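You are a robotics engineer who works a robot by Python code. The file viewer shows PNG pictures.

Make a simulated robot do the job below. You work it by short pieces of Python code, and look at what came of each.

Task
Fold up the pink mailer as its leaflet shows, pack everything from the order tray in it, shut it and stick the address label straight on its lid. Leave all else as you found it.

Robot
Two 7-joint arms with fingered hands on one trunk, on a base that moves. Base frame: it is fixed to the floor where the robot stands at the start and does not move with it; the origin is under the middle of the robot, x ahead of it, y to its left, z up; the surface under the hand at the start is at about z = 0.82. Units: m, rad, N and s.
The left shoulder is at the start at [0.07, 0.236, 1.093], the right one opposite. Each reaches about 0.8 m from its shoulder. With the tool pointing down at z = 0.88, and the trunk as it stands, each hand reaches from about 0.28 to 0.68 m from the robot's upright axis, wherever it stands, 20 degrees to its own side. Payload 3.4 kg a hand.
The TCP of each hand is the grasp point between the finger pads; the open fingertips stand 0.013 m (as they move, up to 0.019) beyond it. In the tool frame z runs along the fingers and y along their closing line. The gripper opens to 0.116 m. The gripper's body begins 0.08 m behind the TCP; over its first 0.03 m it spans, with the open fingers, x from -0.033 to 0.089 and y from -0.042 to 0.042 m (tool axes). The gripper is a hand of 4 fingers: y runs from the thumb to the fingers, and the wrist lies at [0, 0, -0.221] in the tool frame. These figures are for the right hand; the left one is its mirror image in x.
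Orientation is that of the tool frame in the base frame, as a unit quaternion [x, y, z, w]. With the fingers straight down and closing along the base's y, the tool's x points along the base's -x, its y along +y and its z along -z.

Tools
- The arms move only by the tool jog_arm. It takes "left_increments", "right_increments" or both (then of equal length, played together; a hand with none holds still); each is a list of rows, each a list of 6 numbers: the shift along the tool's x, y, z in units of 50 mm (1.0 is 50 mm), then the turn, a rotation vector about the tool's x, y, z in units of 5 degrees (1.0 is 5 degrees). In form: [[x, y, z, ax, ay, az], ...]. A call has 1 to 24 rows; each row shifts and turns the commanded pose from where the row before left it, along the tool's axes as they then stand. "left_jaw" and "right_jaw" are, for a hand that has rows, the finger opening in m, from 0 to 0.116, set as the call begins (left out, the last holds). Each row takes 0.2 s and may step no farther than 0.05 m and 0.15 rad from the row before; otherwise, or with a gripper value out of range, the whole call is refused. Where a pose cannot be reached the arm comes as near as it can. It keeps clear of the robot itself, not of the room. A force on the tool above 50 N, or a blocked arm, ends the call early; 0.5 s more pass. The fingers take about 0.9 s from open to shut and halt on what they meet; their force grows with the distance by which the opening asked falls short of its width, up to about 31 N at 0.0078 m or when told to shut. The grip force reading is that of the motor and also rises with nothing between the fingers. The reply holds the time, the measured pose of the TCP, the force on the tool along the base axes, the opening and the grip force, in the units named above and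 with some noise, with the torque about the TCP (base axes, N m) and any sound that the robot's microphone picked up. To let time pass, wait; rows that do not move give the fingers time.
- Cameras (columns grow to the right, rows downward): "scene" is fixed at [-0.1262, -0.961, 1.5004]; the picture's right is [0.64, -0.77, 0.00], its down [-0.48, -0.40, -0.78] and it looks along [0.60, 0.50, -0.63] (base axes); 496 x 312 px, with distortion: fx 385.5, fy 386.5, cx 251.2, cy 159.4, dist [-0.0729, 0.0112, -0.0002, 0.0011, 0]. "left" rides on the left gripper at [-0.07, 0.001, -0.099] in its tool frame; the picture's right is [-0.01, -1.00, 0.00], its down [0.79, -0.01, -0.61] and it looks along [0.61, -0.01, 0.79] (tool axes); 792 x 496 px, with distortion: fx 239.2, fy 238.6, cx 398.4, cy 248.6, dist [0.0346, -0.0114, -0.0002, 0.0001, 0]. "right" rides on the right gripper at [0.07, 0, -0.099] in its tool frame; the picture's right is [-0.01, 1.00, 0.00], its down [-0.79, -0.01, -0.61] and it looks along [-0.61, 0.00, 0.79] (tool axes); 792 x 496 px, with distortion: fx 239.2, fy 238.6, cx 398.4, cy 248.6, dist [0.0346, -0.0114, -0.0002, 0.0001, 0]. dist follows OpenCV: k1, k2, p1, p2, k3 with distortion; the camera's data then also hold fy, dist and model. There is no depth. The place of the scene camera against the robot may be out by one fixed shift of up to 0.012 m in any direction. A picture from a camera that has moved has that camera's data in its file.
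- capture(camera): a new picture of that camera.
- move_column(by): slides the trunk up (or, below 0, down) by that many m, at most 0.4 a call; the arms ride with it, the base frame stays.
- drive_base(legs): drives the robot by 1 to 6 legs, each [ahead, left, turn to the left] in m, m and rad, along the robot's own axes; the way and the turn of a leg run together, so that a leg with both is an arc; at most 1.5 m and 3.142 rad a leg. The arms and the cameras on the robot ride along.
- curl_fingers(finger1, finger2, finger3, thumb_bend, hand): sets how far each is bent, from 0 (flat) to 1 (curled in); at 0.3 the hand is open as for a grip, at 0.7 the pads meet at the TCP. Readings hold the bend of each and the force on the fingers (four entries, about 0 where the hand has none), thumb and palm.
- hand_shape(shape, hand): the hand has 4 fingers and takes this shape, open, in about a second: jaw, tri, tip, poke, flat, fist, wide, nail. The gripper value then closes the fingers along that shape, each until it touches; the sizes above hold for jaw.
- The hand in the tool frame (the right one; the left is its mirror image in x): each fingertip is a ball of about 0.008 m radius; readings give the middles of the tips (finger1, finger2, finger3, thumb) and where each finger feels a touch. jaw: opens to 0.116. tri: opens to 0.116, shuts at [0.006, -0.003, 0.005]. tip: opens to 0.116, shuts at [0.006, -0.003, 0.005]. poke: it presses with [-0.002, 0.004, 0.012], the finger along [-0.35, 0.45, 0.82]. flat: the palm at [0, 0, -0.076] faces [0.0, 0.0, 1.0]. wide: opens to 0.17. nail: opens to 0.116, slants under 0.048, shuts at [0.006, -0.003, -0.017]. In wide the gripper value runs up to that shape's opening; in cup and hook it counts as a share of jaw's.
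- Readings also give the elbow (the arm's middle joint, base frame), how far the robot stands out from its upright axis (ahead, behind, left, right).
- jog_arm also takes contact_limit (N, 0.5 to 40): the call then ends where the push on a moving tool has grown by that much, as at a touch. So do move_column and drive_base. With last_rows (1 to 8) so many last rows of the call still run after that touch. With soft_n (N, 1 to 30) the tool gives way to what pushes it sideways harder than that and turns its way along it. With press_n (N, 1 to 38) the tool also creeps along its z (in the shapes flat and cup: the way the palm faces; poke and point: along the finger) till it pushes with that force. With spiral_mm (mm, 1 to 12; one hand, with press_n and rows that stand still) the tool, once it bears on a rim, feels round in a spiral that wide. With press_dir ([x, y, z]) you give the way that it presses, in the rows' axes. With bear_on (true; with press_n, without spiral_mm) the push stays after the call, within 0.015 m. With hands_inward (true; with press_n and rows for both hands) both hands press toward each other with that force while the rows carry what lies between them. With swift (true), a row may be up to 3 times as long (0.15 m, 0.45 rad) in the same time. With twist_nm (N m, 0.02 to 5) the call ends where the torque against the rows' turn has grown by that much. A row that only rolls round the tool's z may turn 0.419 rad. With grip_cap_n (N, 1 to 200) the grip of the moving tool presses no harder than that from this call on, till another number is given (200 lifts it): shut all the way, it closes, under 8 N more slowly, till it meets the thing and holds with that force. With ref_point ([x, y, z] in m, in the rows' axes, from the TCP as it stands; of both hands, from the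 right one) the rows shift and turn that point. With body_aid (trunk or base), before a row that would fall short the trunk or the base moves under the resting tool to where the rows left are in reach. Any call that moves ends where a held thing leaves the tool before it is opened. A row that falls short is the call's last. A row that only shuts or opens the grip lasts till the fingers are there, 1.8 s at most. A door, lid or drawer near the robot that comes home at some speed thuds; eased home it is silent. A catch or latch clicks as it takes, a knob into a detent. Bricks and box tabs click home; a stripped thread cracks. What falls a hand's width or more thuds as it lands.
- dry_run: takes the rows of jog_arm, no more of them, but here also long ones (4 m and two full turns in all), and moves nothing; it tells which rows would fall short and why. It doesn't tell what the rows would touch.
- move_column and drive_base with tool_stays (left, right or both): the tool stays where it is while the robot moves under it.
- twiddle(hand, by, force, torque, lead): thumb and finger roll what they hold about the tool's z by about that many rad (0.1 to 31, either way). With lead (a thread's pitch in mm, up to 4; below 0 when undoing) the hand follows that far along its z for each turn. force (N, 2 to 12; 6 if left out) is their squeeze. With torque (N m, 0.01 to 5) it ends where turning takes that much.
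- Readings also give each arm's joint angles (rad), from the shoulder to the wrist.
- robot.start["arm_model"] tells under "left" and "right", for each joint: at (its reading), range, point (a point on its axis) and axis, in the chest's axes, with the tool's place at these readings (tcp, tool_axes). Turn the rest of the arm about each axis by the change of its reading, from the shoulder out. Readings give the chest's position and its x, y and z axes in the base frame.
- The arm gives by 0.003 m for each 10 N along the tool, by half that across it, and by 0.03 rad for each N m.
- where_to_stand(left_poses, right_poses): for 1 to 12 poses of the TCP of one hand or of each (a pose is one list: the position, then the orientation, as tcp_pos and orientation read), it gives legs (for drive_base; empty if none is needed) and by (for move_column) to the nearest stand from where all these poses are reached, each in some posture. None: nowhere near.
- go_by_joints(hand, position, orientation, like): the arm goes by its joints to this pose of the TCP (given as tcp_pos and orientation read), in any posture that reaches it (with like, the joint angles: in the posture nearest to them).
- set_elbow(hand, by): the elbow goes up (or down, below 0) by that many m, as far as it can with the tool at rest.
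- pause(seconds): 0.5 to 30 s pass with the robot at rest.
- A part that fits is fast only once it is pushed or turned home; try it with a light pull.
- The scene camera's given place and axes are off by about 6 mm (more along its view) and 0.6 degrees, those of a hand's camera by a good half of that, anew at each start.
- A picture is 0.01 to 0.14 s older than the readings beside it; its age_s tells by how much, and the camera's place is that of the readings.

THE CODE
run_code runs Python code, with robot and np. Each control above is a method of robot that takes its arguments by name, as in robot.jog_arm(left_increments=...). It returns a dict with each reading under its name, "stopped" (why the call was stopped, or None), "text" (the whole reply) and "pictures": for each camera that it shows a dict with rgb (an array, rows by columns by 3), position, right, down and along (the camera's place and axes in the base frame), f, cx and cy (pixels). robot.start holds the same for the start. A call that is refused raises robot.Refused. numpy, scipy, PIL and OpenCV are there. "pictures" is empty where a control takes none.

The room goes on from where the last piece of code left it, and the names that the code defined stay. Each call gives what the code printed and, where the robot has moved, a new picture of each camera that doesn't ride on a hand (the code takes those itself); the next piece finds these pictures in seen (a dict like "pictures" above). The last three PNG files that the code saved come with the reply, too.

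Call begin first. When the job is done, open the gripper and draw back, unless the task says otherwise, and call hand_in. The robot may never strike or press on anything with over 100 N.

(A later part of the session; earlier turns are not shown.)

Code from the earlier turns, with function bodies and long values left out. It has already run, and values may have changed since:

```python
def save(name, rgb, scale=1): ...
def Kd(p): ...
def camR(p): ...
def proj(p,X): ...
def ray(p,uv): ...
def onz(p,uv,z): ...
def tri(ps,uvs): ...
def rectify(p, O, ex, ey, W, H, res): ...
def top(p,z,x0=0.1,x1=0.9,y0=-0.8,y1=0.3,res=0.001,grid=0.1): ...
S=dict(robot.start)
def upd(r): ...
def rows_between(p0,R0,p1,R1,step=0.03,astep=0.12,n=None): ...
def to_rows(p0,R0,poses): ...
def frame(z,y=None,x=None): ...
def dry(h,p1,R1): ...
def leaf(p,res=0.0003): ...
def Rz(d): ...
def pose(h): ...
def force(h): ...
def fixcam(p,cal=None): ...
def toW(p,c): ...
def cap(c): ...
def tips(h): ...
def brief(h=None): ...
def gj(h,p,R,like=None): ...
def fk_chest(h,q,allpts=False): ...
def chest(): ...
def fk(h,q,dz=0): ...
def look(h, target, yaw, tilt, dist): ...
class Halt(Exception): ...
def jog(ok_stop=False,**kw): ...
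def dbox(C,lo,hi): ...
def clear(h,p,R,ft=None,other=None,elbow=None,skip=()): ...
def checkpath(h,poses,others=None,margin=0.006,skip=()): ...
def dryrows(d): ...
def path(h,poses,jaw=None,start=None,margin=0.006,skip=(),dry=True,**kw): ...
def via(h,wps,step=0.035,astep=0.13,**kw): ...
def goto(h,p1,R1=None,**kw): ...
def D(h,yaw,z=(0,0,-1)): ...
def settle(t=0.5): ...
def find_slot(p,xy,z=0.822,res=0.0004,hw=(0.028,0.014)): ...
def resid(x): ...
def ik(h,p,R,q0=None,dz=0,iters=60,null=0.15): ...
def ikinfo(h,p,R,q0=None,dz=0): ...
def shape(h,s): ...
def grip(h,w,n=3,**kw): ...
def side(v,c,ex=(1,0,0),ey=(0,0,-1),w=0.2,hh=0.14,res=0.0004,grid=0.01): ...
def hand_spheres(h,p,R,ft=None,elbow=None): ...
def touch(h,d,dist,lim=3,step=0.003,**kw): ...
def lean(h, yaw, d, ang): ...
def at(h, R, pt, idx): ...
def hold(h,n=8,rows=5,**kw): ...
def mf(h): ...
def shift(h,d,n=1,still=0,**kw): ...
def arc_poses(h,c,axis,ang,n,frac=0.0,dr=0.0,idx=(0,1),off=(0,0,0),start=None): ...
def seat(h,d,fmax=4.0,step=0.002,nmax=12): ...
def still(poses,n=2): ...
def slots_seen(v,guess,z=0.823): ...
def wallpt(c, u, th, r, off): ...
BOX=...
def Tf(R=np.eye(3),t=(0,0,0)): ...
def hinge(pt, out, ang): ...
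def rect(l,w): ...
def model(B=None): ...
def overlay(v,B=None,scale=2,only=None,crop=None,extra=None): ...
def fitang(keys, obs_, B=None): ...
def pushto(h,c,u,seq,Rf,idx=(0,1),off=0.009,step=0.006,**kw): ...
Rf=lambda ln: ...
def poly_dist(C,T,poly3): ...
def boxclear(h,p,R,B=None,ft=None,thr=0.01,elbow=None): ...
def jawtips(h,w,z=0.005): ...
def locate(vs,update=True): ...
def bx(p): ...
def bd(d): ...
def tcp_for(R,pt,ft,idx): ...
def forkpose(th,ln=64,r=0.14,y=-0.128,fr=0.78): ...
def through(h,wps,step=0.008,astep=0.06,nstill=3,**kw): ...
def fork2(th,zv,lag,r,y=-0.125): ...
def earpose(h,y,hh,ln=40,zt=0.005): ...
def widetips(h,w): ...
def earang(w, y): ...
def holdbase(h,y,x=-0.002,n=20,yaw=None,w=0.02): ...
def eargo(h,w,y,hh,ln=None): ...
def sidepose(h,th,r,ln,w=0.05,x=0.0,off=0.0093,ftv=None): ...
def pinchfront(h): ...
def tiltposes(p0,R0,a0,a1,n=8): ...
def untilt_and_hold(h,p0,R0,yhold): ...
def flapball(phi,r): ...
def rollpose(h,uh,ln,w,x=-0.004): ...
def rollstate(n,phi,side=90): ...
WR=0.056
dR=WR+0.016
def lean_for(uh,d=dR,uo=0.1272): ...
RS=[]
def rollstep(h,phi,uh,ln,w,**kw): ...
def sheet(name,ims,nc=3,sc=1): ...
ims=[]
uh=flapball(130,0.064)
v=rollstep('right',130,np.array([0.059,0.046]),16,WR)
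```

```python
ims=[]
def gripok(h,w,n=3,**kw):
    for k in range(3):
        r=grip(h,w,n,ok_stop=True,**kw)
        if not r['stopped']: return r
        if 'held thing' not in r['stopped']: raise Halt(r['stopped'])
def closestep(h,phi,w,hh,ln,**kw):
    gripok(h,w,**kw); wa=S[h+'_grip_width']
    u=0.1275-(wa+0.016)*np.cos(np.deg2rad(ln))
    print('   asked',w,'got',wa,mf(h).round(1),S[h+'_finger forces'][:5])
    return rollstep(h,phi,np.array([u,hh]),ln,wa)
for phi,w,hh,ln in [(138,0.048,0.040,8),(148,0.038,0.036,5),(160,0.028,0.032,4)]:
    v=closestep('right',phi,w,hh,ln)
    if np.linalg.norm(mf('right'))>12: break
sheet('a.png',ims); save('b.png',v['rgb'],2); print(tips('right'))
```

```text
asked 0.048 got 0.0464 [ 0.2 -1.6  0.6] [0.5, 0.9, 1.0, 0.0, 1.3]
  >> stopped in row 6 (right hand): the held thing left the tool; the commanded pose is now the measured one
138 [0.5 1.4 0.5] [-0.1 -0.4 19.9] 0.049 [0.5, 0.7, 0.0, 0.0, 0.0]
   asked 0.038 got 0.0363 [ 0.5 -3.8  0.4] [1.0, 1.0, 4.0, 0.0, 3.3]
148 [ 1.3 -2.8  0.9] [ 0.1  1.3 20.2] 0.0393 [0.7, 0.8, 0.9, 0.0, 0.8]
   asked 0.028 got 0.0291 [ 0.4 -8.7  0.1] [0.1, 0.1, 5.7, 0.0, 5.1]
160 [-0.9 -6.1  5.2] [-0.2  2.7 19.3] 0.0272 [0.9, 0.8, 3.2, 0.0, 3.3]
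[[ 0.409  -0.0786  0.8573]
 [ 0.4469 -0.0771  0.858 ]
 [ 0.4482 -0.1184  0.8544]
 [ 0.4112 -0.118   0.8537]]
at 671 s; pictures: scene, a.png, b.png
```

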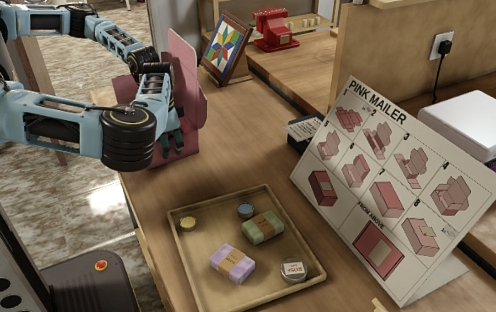

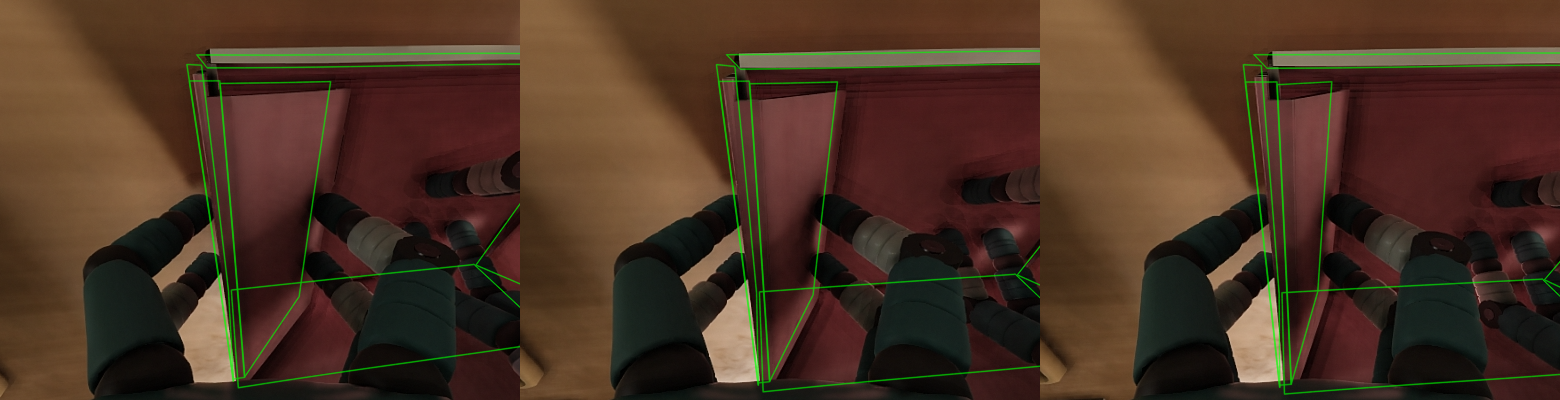

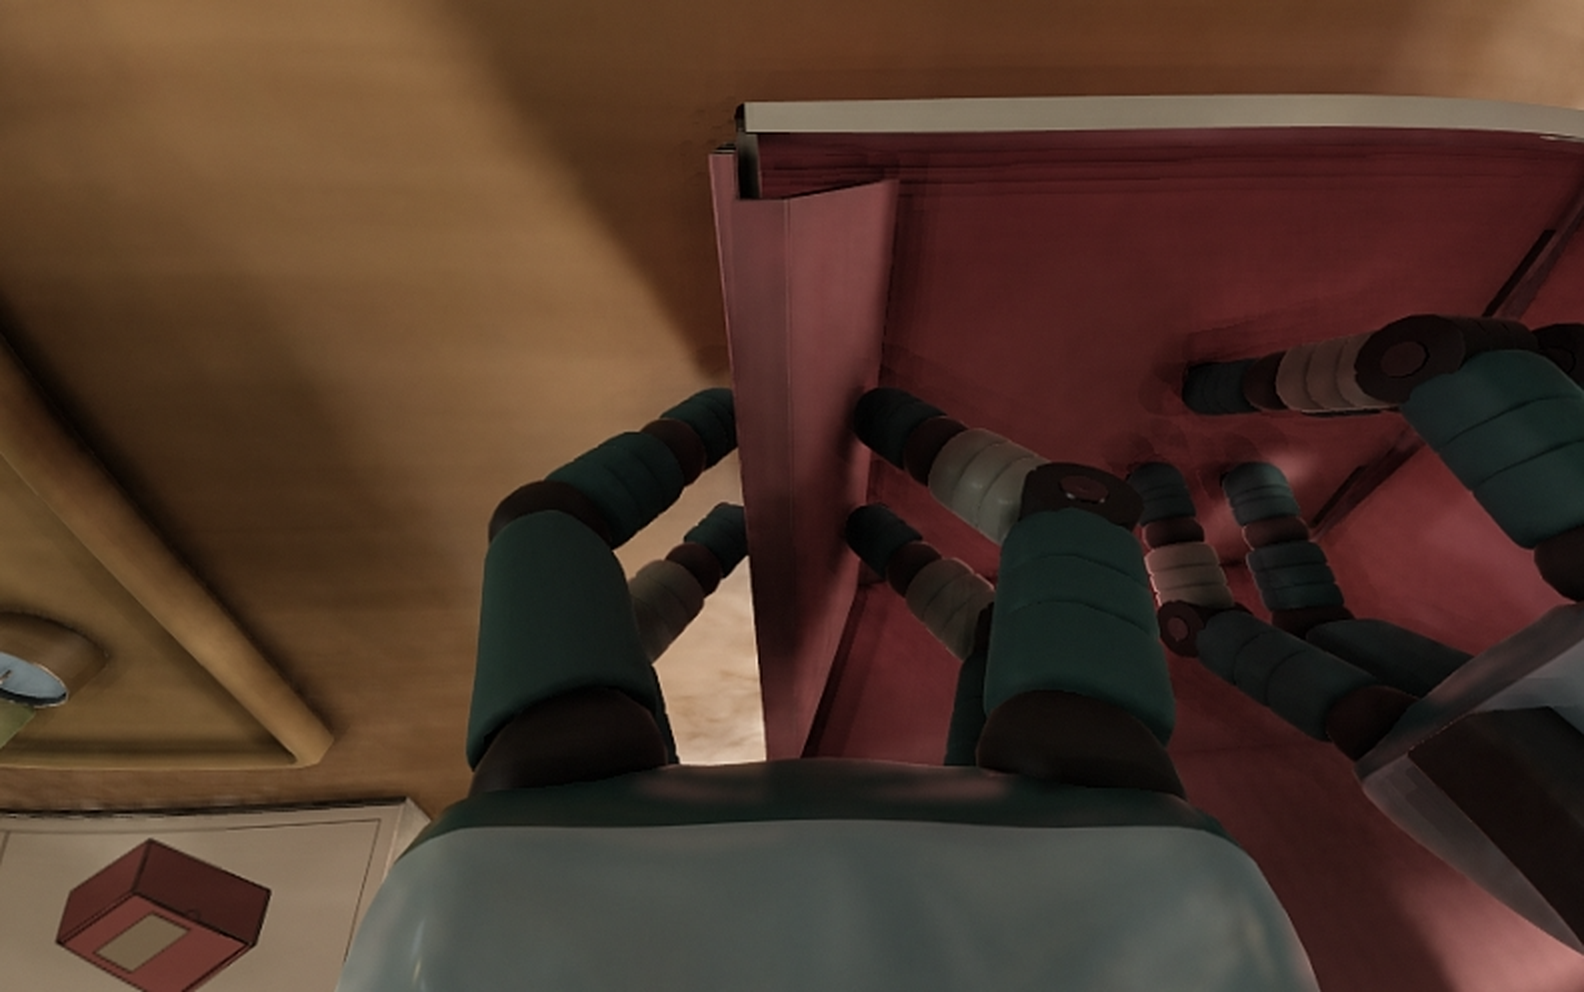

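```python
ims=[]
def centre(h,target=-1.5,n=5):
    s=1 if h=='left' else -1
    for k in range(n):
        f=-s*mf(h)[1]   # negative = the hand pushes the box inward
        e=f-target
        if abs(e)<1.6: break
        d=np.clip(-e*0.0006,-0.003,0.003)
        shift(h,bd([0,s*d,0]),still=3,ok_stop=True)
    print('   centred',mf(h).round(1),tips(h)[:,1],S[h+'_finger forces'][:5])
centre('right')
for w in (0.02,0.013):
    gripok('right',w); print(w,S['right_grip_width'],mf('right').round(1),S['right_finger forces'][:5]); centre('right')
    v=cap('right'); ims.append(overlay(v,rollstate('R',180),scale=1,only=['side','strip','in','front','back'],crop=(140,0,660,400)))
sheet('a.png',ims,2); save('b.png',v['rgb'],2)
```

```text
centred [ 0.3 -1.7  2.8] [-0.079  -0.078  -0.1202 -0.1211] [0.6, 0.7, 1.1, 0.0, 0.8]
  >> heard: click, click
0.02 0.0225 [ 0.1 -6.7  0.5] [0.0, 0.0, 3.2, 0.0, 1.9]
   centred [-0.1 -0.9  0.1] [-0.0864 -0.0872 -0.1203 -0.1217] [0.0, 0.0, 0.4, 0.0, 0.4]
0.013 0.0156 [ 0. -4.  0.] [5.1, 5.0, 8.2, 0.0, 7.1]
   centred [-0.7 -2.3  0.1] [-0.0955 -0.0954 -0.1164 -0.1167] [4.4, 4.7, 5.8, 0.0, 5.1]
at 679 s; pictures: scene, a.png, b.png
```

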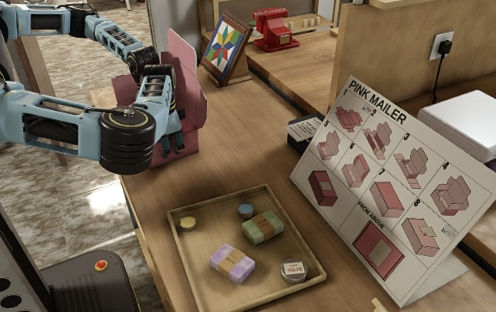

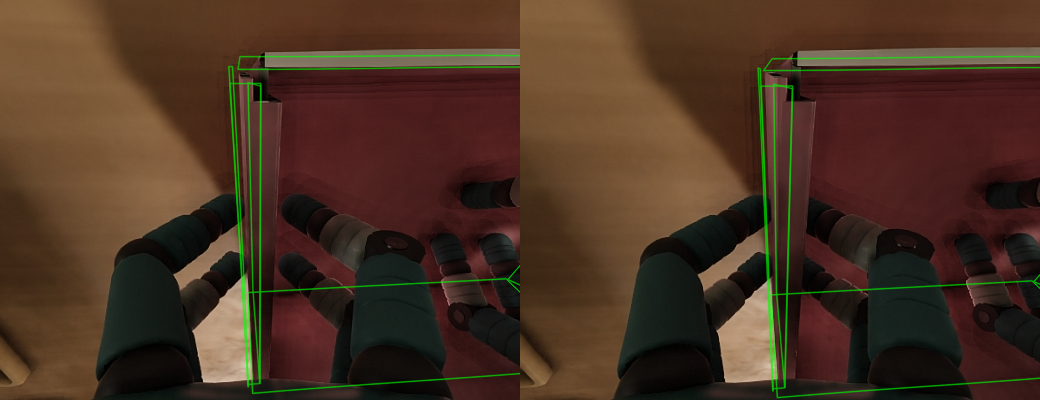

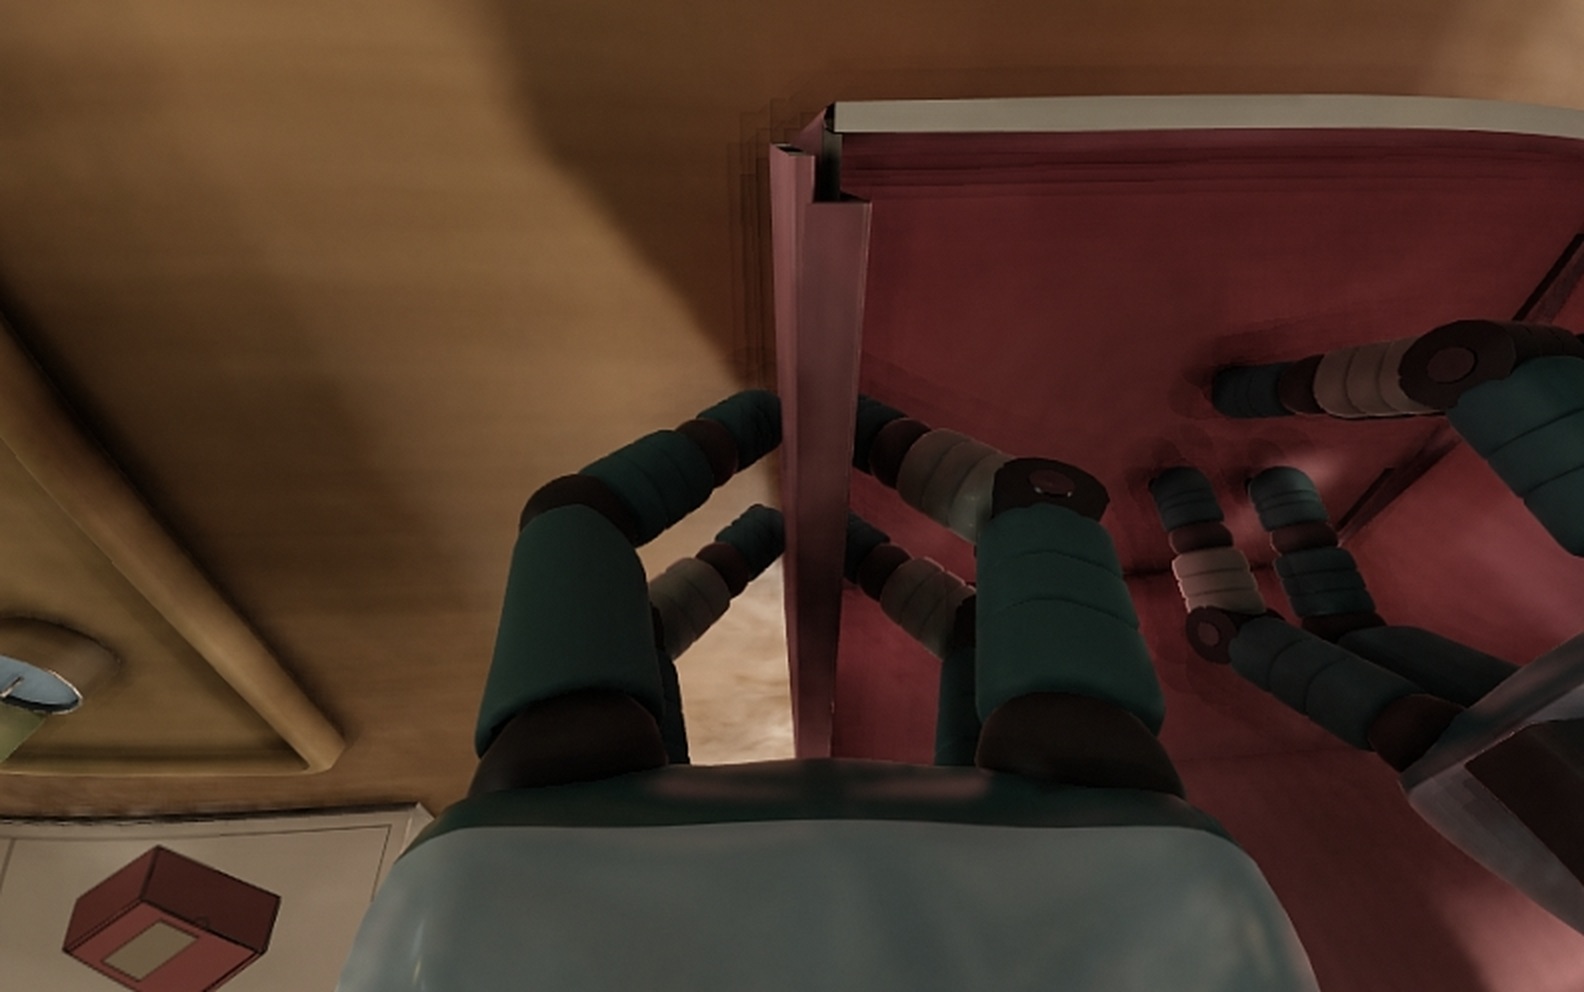

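```python
gripok('right',0.045,4); shift('right',[0,0,0.10],n=5,ok_stop=True)
BOX.update(sideR=90,stripR=90,inR=90,earFR=90,earBR=90,front=86)
via('right',[(bx([-0.02,-0.13,0.16]),D('right',-130))])
shift('left',[0,0,0.115],n=5)
v=cap('left'); locate([v]); save('a.png',overlay(v))
via('left',[(bx([-0.01,0.06,0.19]),D('left',90)),(bx([-0.01,0.22,0.19]),D('left',120))])
via('right',[(bx([-0.01,-0.04,0.14]),D('right',-90))],jaw=0.02)
save('b.png',overlay(cap('right')))
```

```text
slots not seen 0
at 690 s; pictures: scene, a.png, b.png
```

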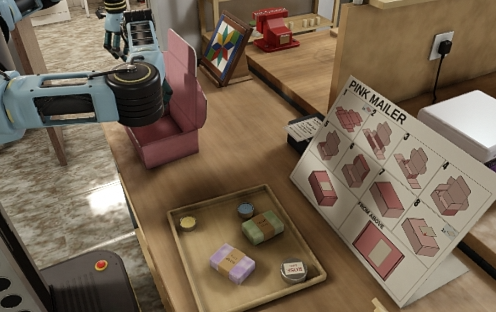

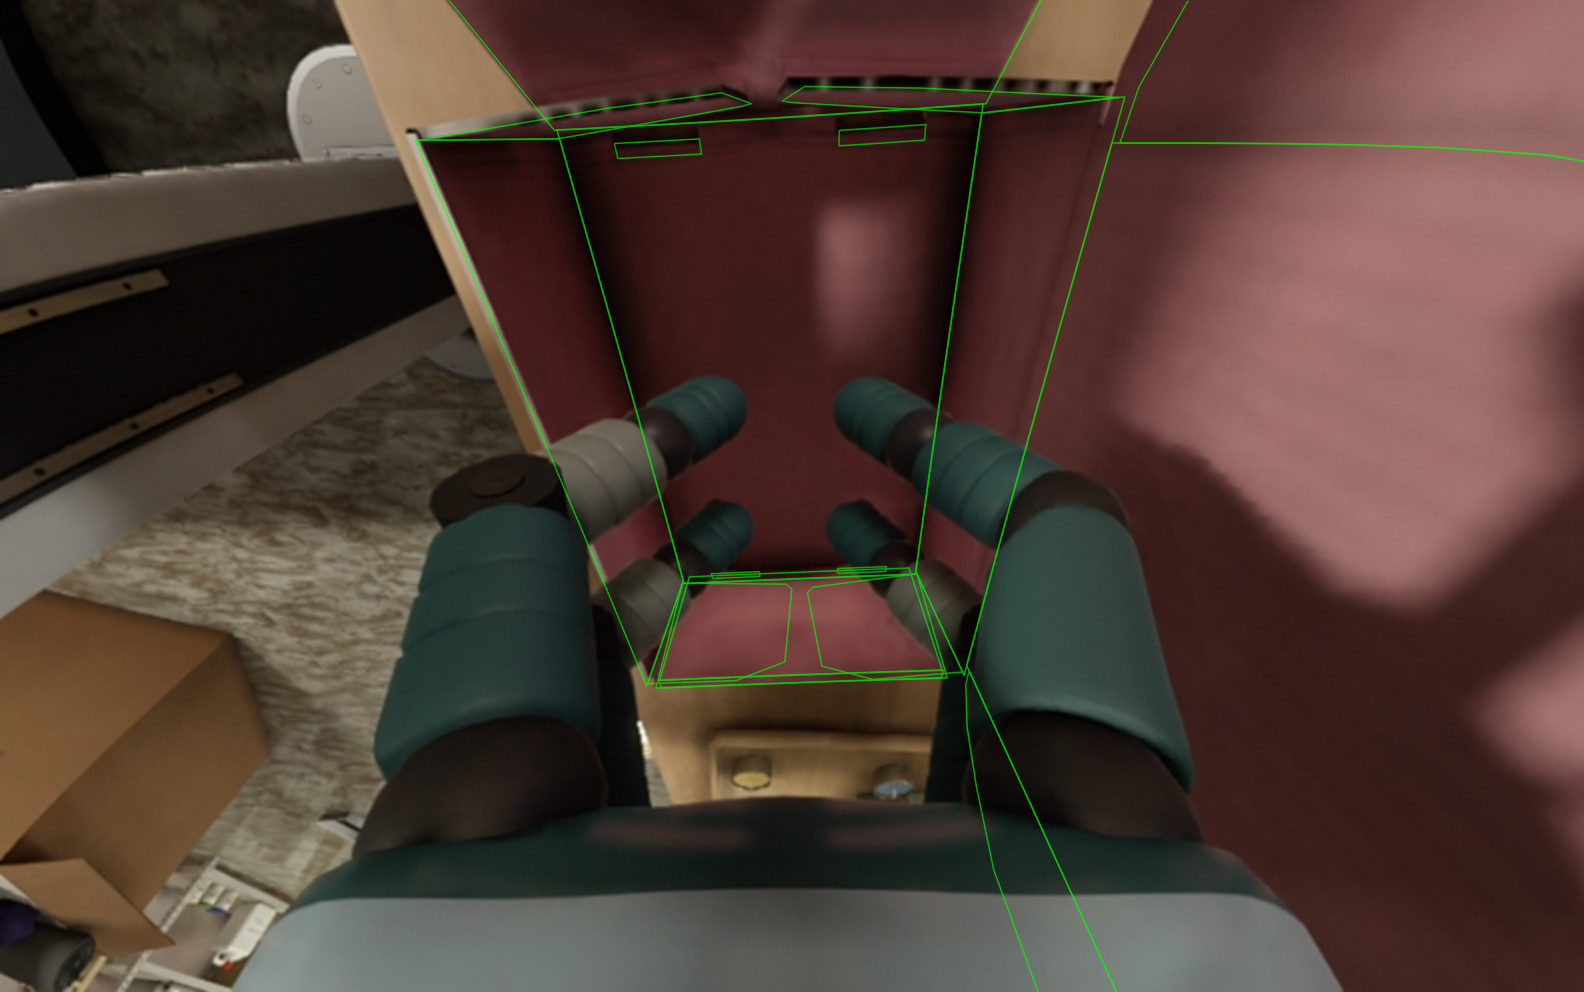

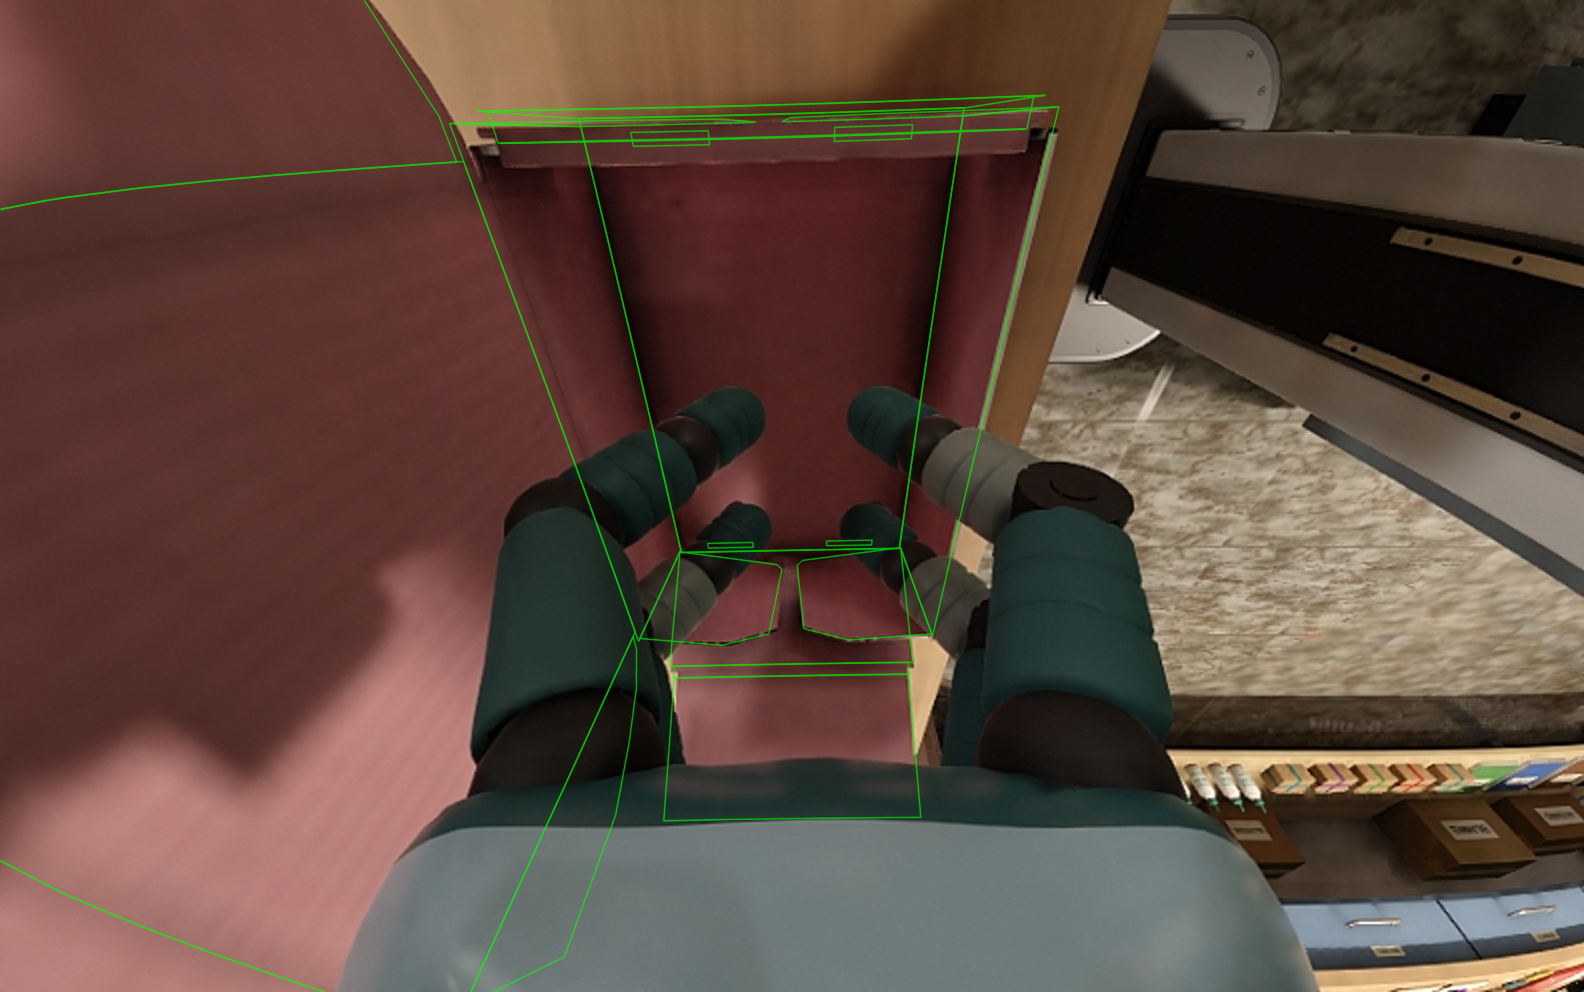

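```python
BOX.update(y=0.0085,back=86,front=86.5)
holdbase('right',-0.045)
grip('left',WR,3)
via('left',[(bx([-0.01,0.26,0.19]),lean('left',170,[0,-1],25)),rollpose('left',(0.235,0.16),35,WR),rollpose('left',(0.235,0.113),35,WR)],step=0.02)
save('c.png',overlay(cap('left')))
through('left',[rollpose('left',uh,35,WR) for uh in [(0.2,0.112),(0.17,0.125),(0.145,0.133)]],nstill=0)
ims=[]
for phi,uh,ln in RS:
    v=rollstep('left',phi,uh,ln,WR)
    if np.linalg.norm(mf('left'))>8: raise Halt('force')
v=rollstep('left',130,np.array([0.0595,0.046]),16,WR)
sheet('a.png',ims); save('b.png',v['rgb'],2); print(tips('left'))
```

```text
>> stopped in row 6 (right hand): the force on the tool changed by as much as was asked; the commanded pose now lies on the row's line, as far along as the tool got
right p [ 0.4295 -0.0365  0.8371] z [ 0.01 -0.   -1.  ] y [-1.   -0.02 -0.01] F [ 0.1 -2.6 19.5] w 0.0208 ff [5.3, 7.8, 1.8, 0.1, 5.1, 0.0] J [ 1.32  0.42 -1.64  1.7  -1.83  1.43  1.29] elb [ 0.32 -0.32  1.11]
0 [-0.1  0.5 -0. ] [ 1.2 -2.6 19.6] 0.056 [0.1, 0.6, 0.1, 0.0, 0.0]
20 [-0.1  1.5 -0.2] [-0.2 -2.4 20.1] 0.0557 [0.2, 1.4, 0.0, 0.0, 0.0]
45 [-0.   1.9  0.6] [-1.4 -2.  18.9] 0.0558 [0.0, 1.9, 0.0, 0.1, 0.0]
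70 [-0.1  0.7  1.7] [-0.8 -0.9 19. ] 0.0562 [0.6, 1.4, 0.3, 0.0, 0.1]
90 [-0.5 -0.5  2.1] [-1.5 -0.2 19.3] 0.056 [0.9, 1.2, 0.0, 0.0, 0.0]
105 [-0.6  0.6  2.2] [-1.6 -0.6 19.2] 0.0551 [0.7, 0.9, 0.1, 0.1, 0.0]
120 [0.2 0.1 1.9] [-0.9 -0.7 19. ] 0.0562 [0.9, 0.8, 0.0, 0.0, 0.0]
130 [-0.2  0.5  1.8] [-0.5 -0.2 19.2] 0.0556 [0.5, 0.8, 0.1, 0.1, 0.0]
[[0.4064 0.0677 0.8685]
 [0.4437 0.0696 0.8667]
 [0.4434 0.1391 0.8475]
 [0.4047 0.1382 0.8476]]
at 720 s; pictures: scene, c.png, a.png, b.png
```

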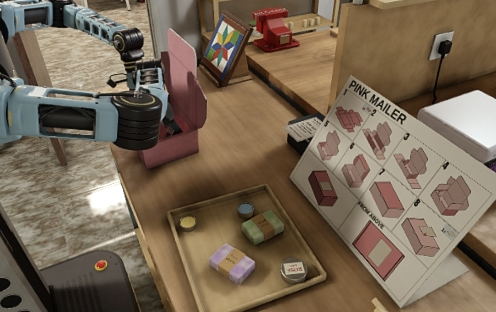

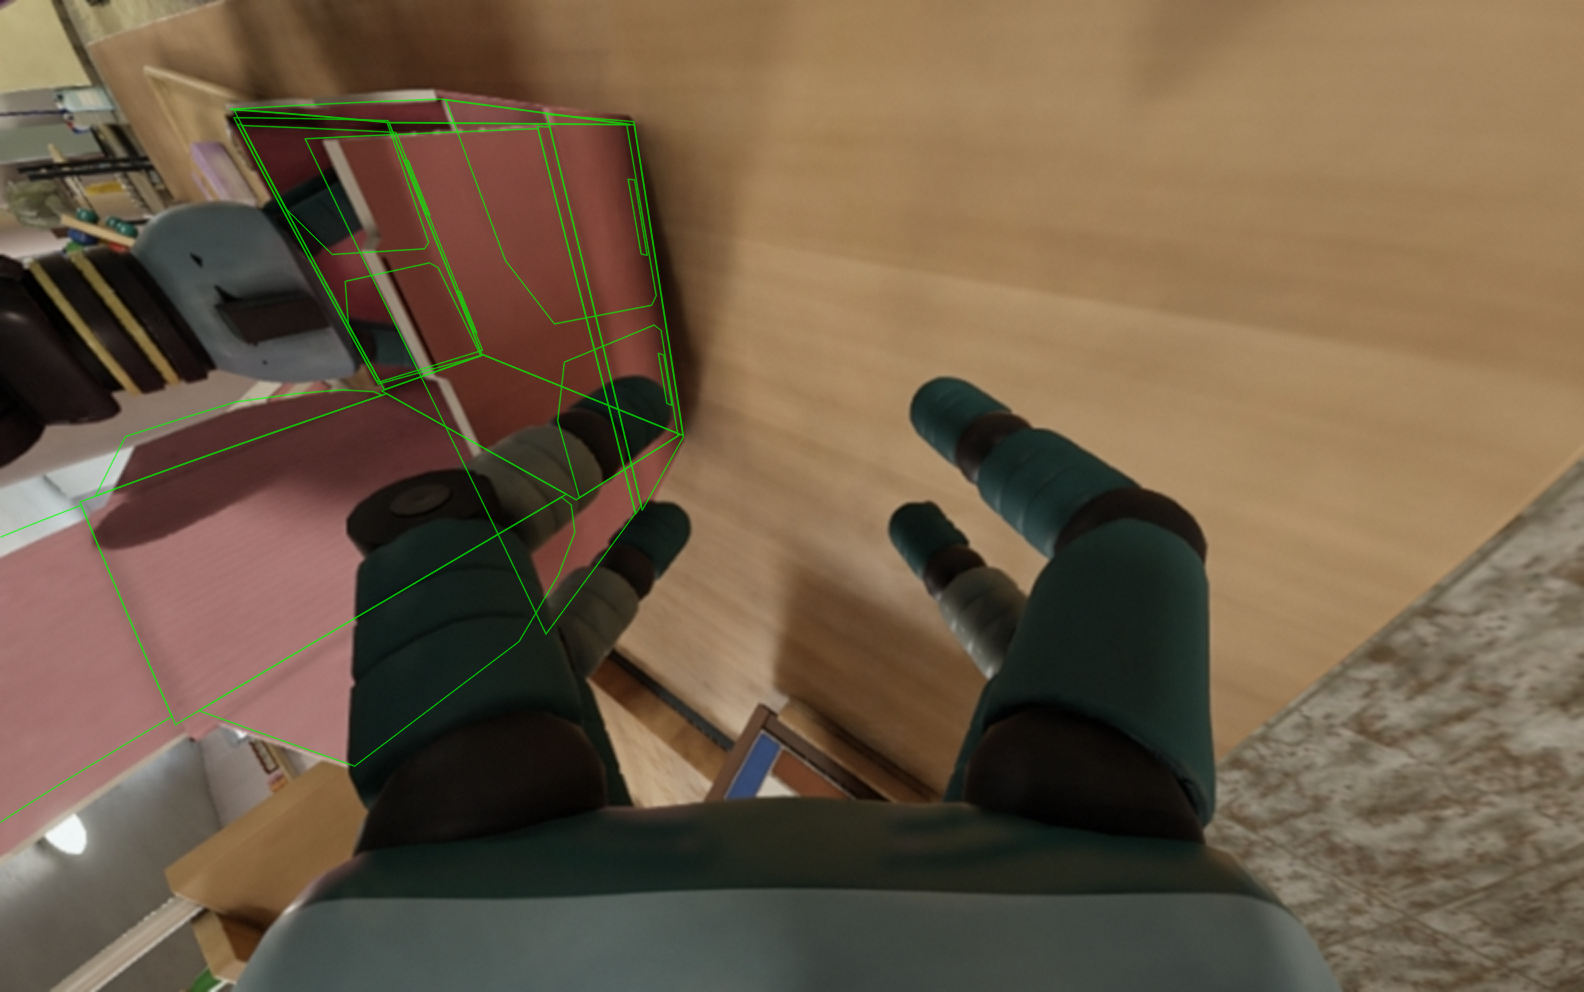

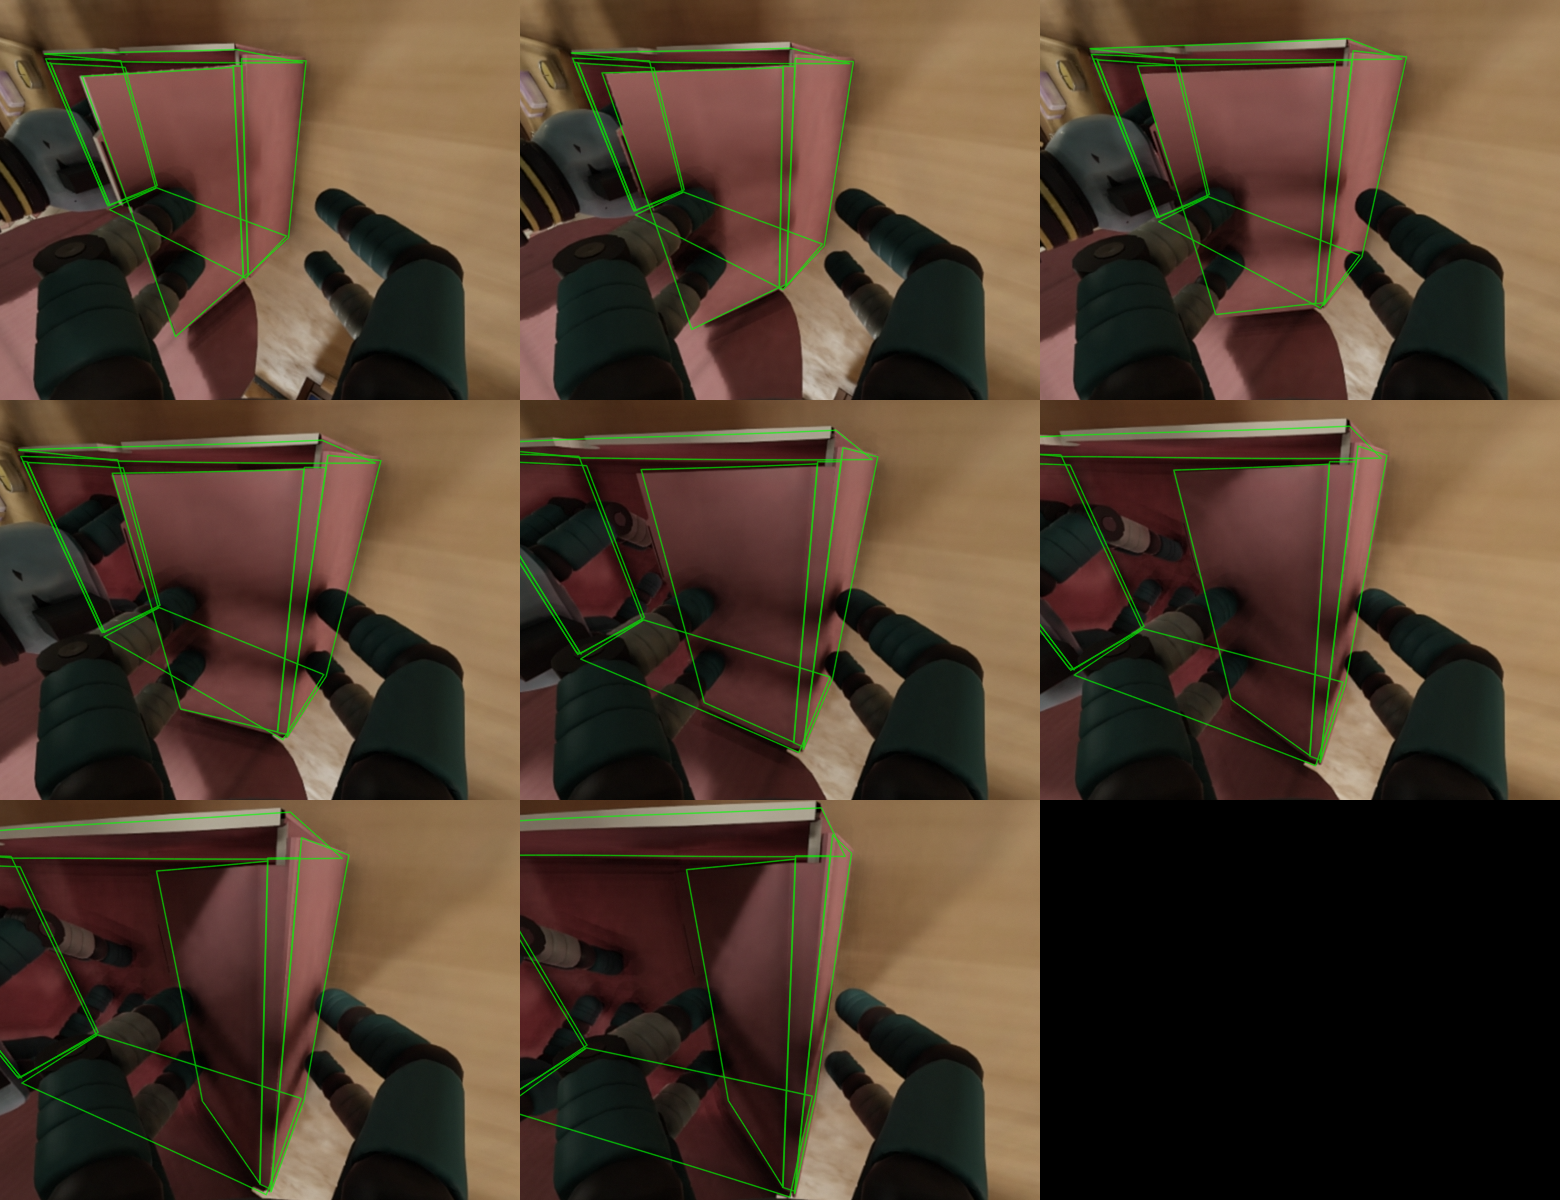

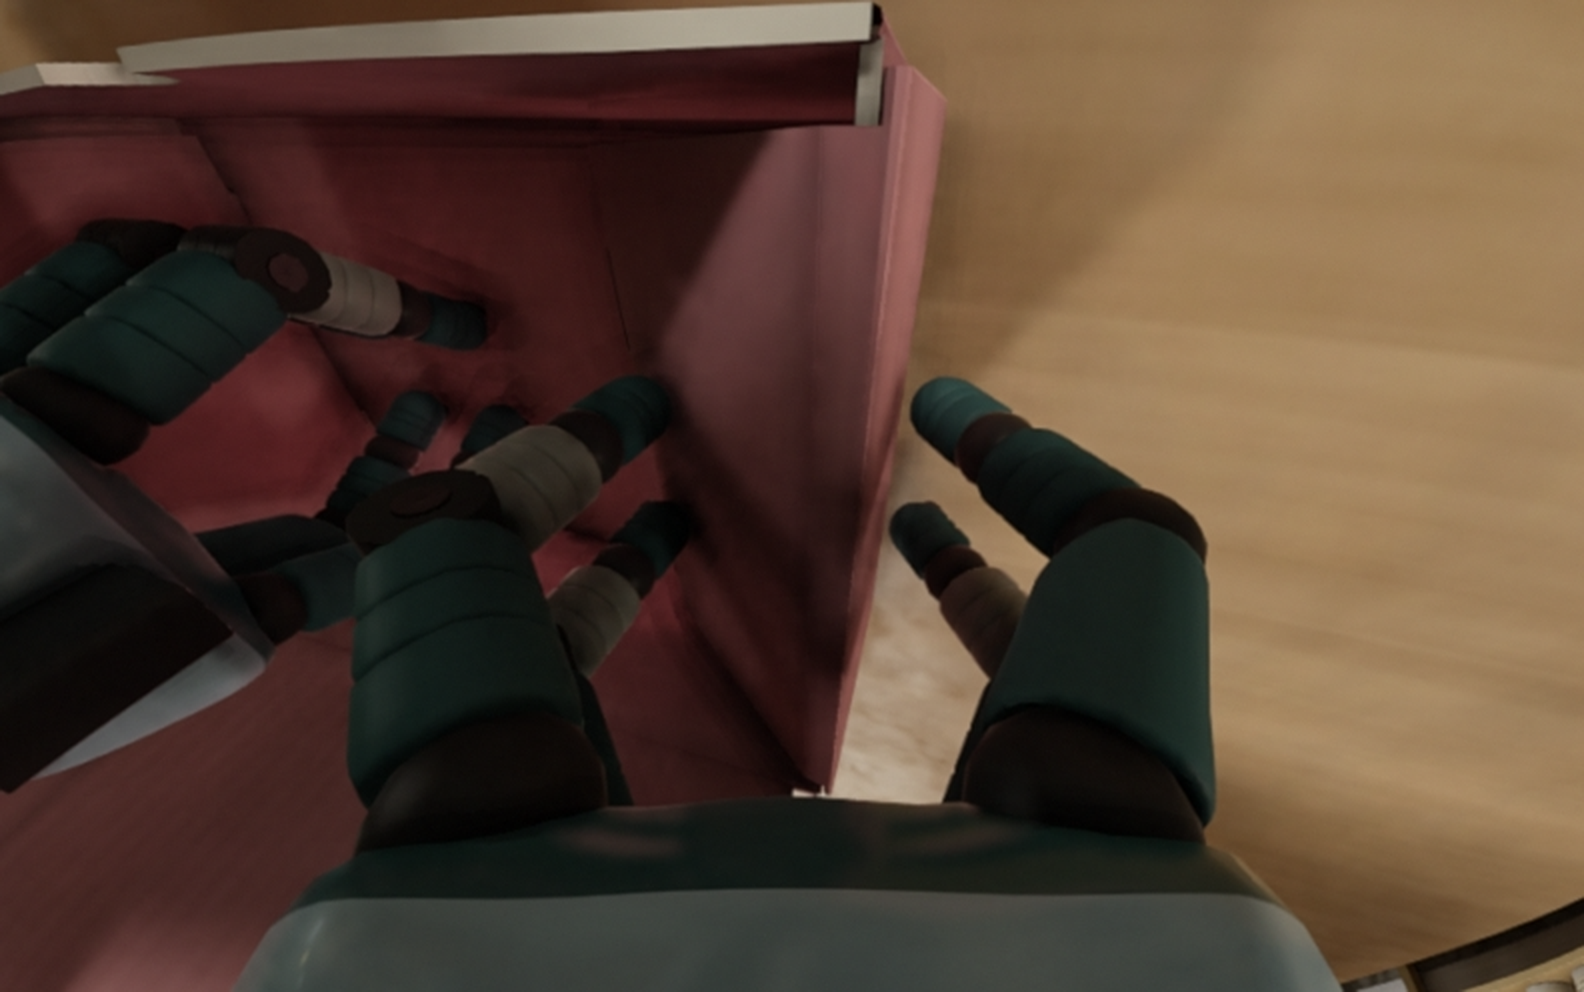

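```python
ims=[]
for phi,w,hh,ln in [(138,0.048,0.040,8),(148,0.038,0.036,5),(160,0.028,0.032,4)]:
    v=closestep('left',phi,w,hh,ln); centre('left')
    if np.linalg.norm(mf('left'))>12: raise Halt('force')
for w in (0.02,0.014):
    gripok('left',w); print(w,S['left_grip_width'],mf('left').round(1),S['left_finger forces'][:5]); centre('left')
    v=cap('left'); ims.append(overlay(v,rollstate('L',180),scale=1,only=['side','strip','in','front','back'],crop=(140,0,660,400)))
sheet('a.png',ims); save('b.png',v['rgb'],2)
```

```text
asked 0.048 got 0.0491 [-0.2  1.1  0.6] [0.6, 0.7, 0.8, 0.0, 0.1]
  >> stopped in row 6 (left hand): the held thing left the tool; the commanded pose is now the measured one
138 [ 0.1 -0.9  1.2] [-2.7 -0.4 21.2] 0.0489 [1.0, 0.4, 0.1, 0.0, 0.0]
   centred [-0.2  0.   0.7] [0.0692 0.0697 0.1341 0.1329] [0.8, 0.5, 0.6, 0.1, 0.6]
   asked 0.038 got 0.0311 [0.1 8.4 0. ] [0.0, 0.1, 2.5, 0.0, 3.6]
  >> stopped in row 4 (left hand): the held thing left the tool; the commanded pose is now the measured one
148 [-0.6 -1.7  0.2] [-1.2 -0.8 21.1] 0.038 [0.8, 0.8, 0.1, 0.0, 0.0]
   centred [-0.1 -0.3  0.5] [0.0791 0.0791 0.1328 0.1321] [0.3, 0.3, 0.0, 0.0, 0.0]
   asked 0.028 got 0.0325 [-0.1  4.8  0.2] [0.0, 0.0, 2.0, 0.1, 2.5]
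160 [0.8 1.5 1.8] [-1.7 -1.3 19.1] 0.0273 [0.7, 0.3, 0.2, 0.1, 0.5]
   centred [0.8 1.5 1.8] [0.0895 0.0887 0.1298 0.1288] [0.7, 0.3, 0.2, 0.1, 0.5]
  >> heard: click, click
0.02 0.023 [0.2 4.8 0. ] [0.0, 0.0, 1.3, 0.0, 1.1]
   centred [-0.2  0.5  0.2] [0.0974 0.0973 0.1302 0.1293] [0.0, 0.0, 0.0, 0.1, 0.6]
0.014 0.0145 [-0.3  3.2  0.1] [0.8, 0.6, 2.7, 0.0, 2.6]
   centred [0.3 2.  0.2] [0.1012 0.1002 0.1289 0.1288] [0.1, 0.0, 0.4, 0.0, 0.7]
at 748 s; pictures: scene, a.png, b.png
```

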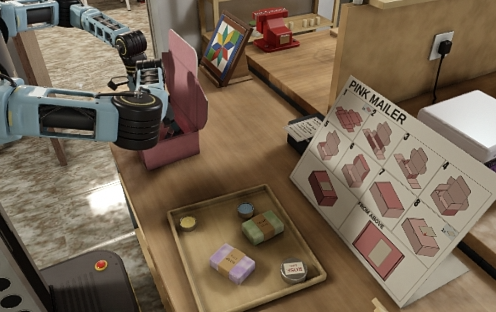

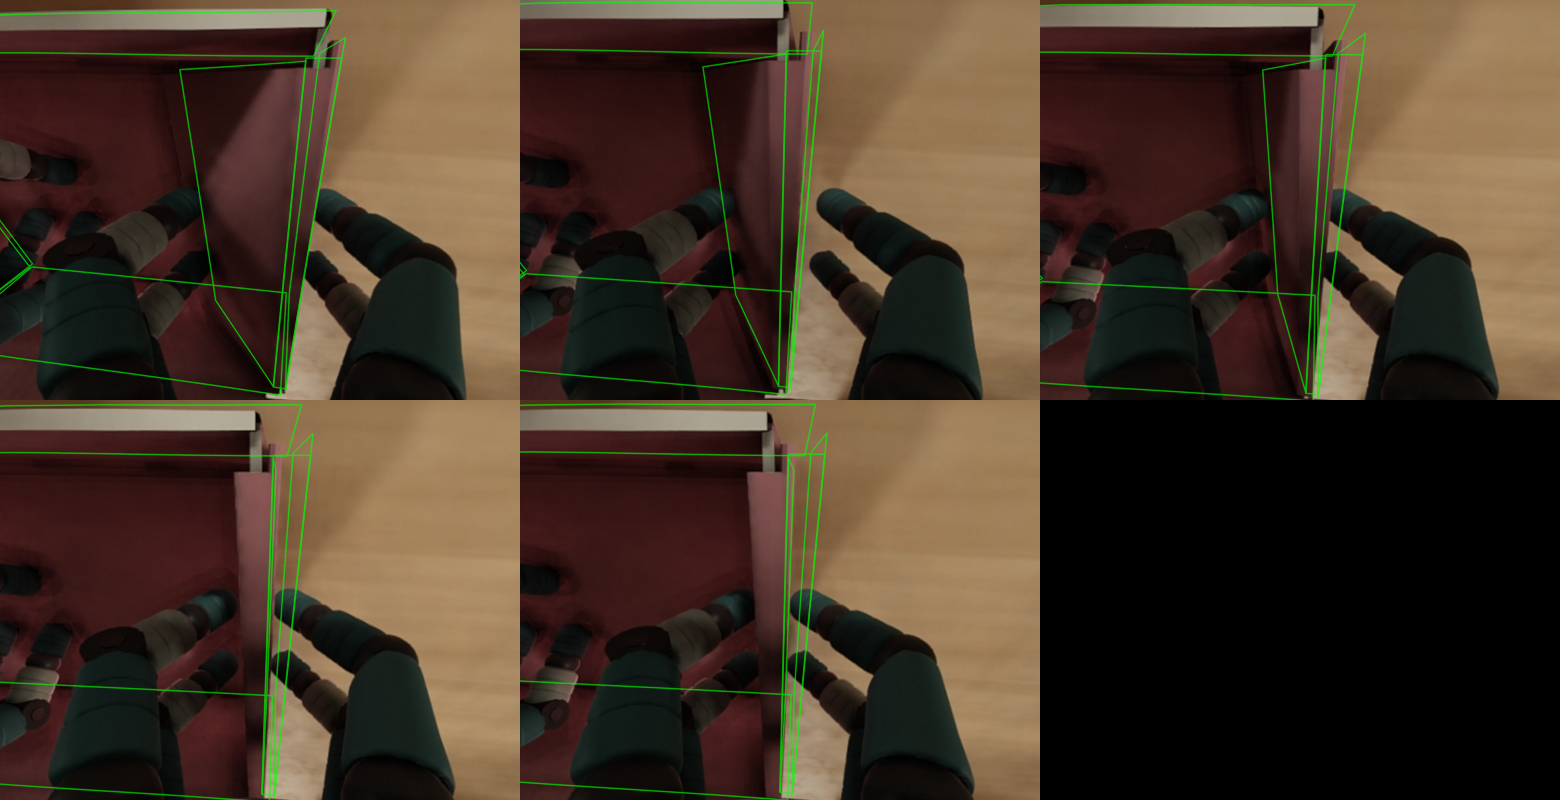

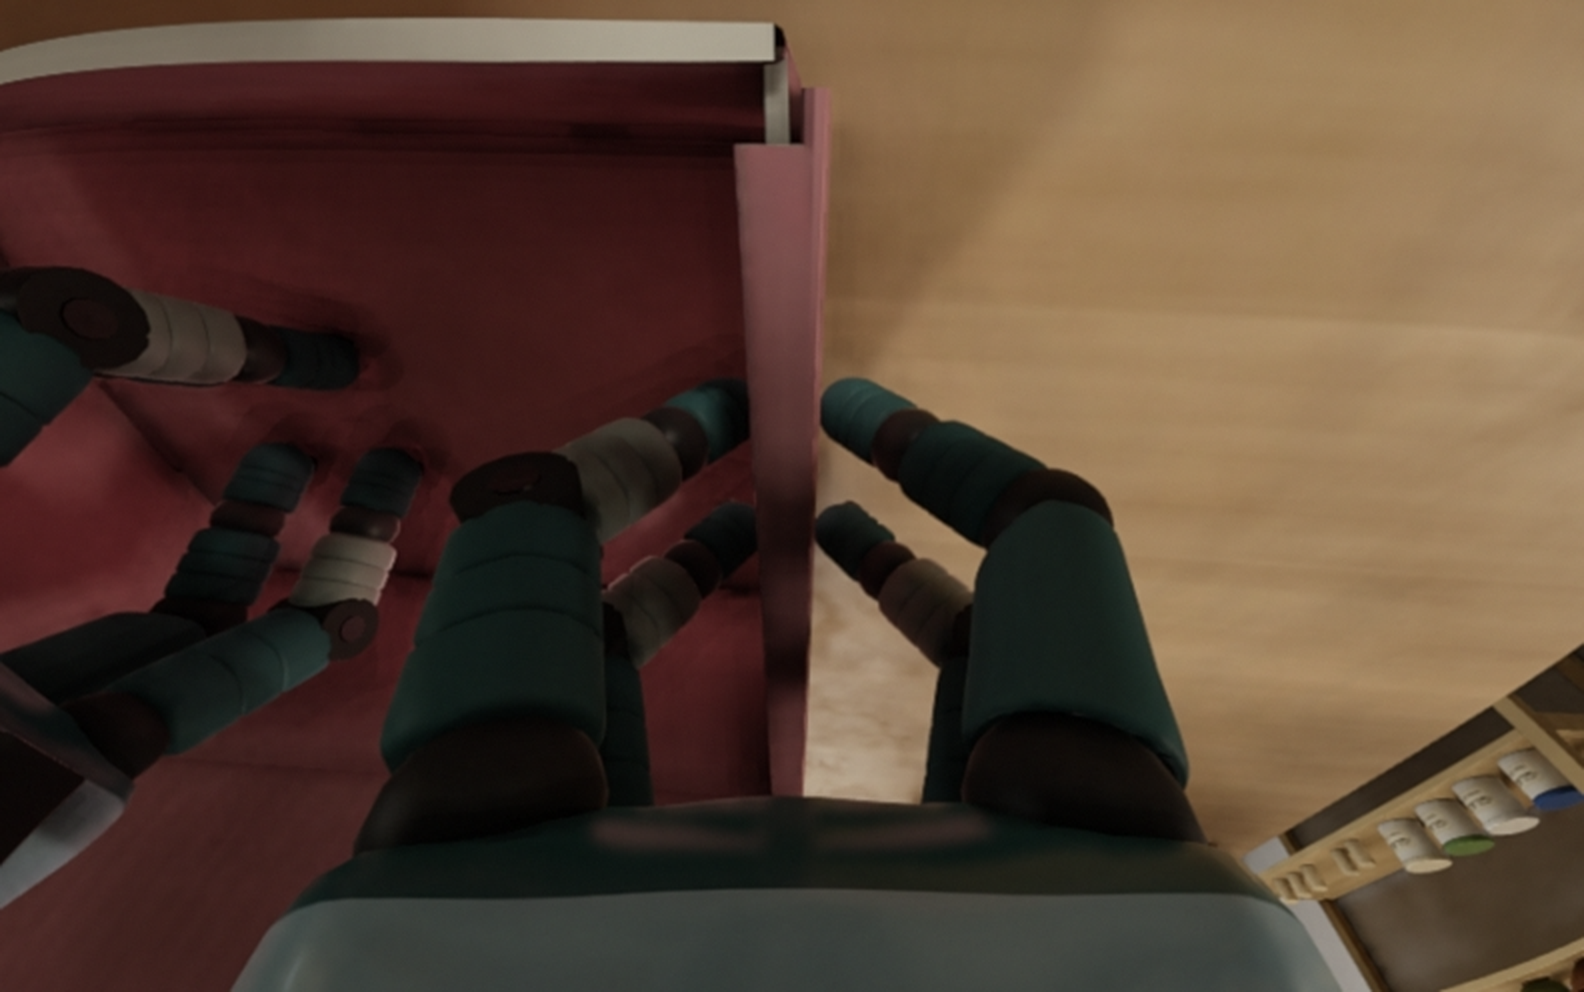

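```python
gripok('left',0.045,4); shift('left',[0,0,0.10],n=5,ok_stop=True)
BOX.update(sideL=90,stripL=90,inL=90,earFL=90,earBL=90,y=0.003)
via('left',[(bx([-0.03,0.17,0.16]),D('left',130)),([0.38,0.24,1.02],D('left',60))])
shift('right',[0,0,0.12],n=5)
via('right',[([0.40,-0.12,1.02],D('right',-90))],jaw=0.116)
vb=cap('right'); save('a.png',overlay(vb))
via('right',[([0.44,-0.44,1.03],D('right',-140)),([0.50,-0.46,1.03],D('right',180))])
vt1=cap('right')
via('right',[([0.45,-0.46,1.03],D('right',-100))])
vt2=cap('right')
via('right',[([0.43,-0.46,1.03],D('right',0))])
vt3=cap('right')
save('b.png',np.hstack([top(v,0.85,0.29,0.65,-0.66,-0.28,0.0007,grid=0.05) for v in (vt1,vt2,vt3)]))
```

```text
at 769 s; pictures: scene, a.png, b.png
```

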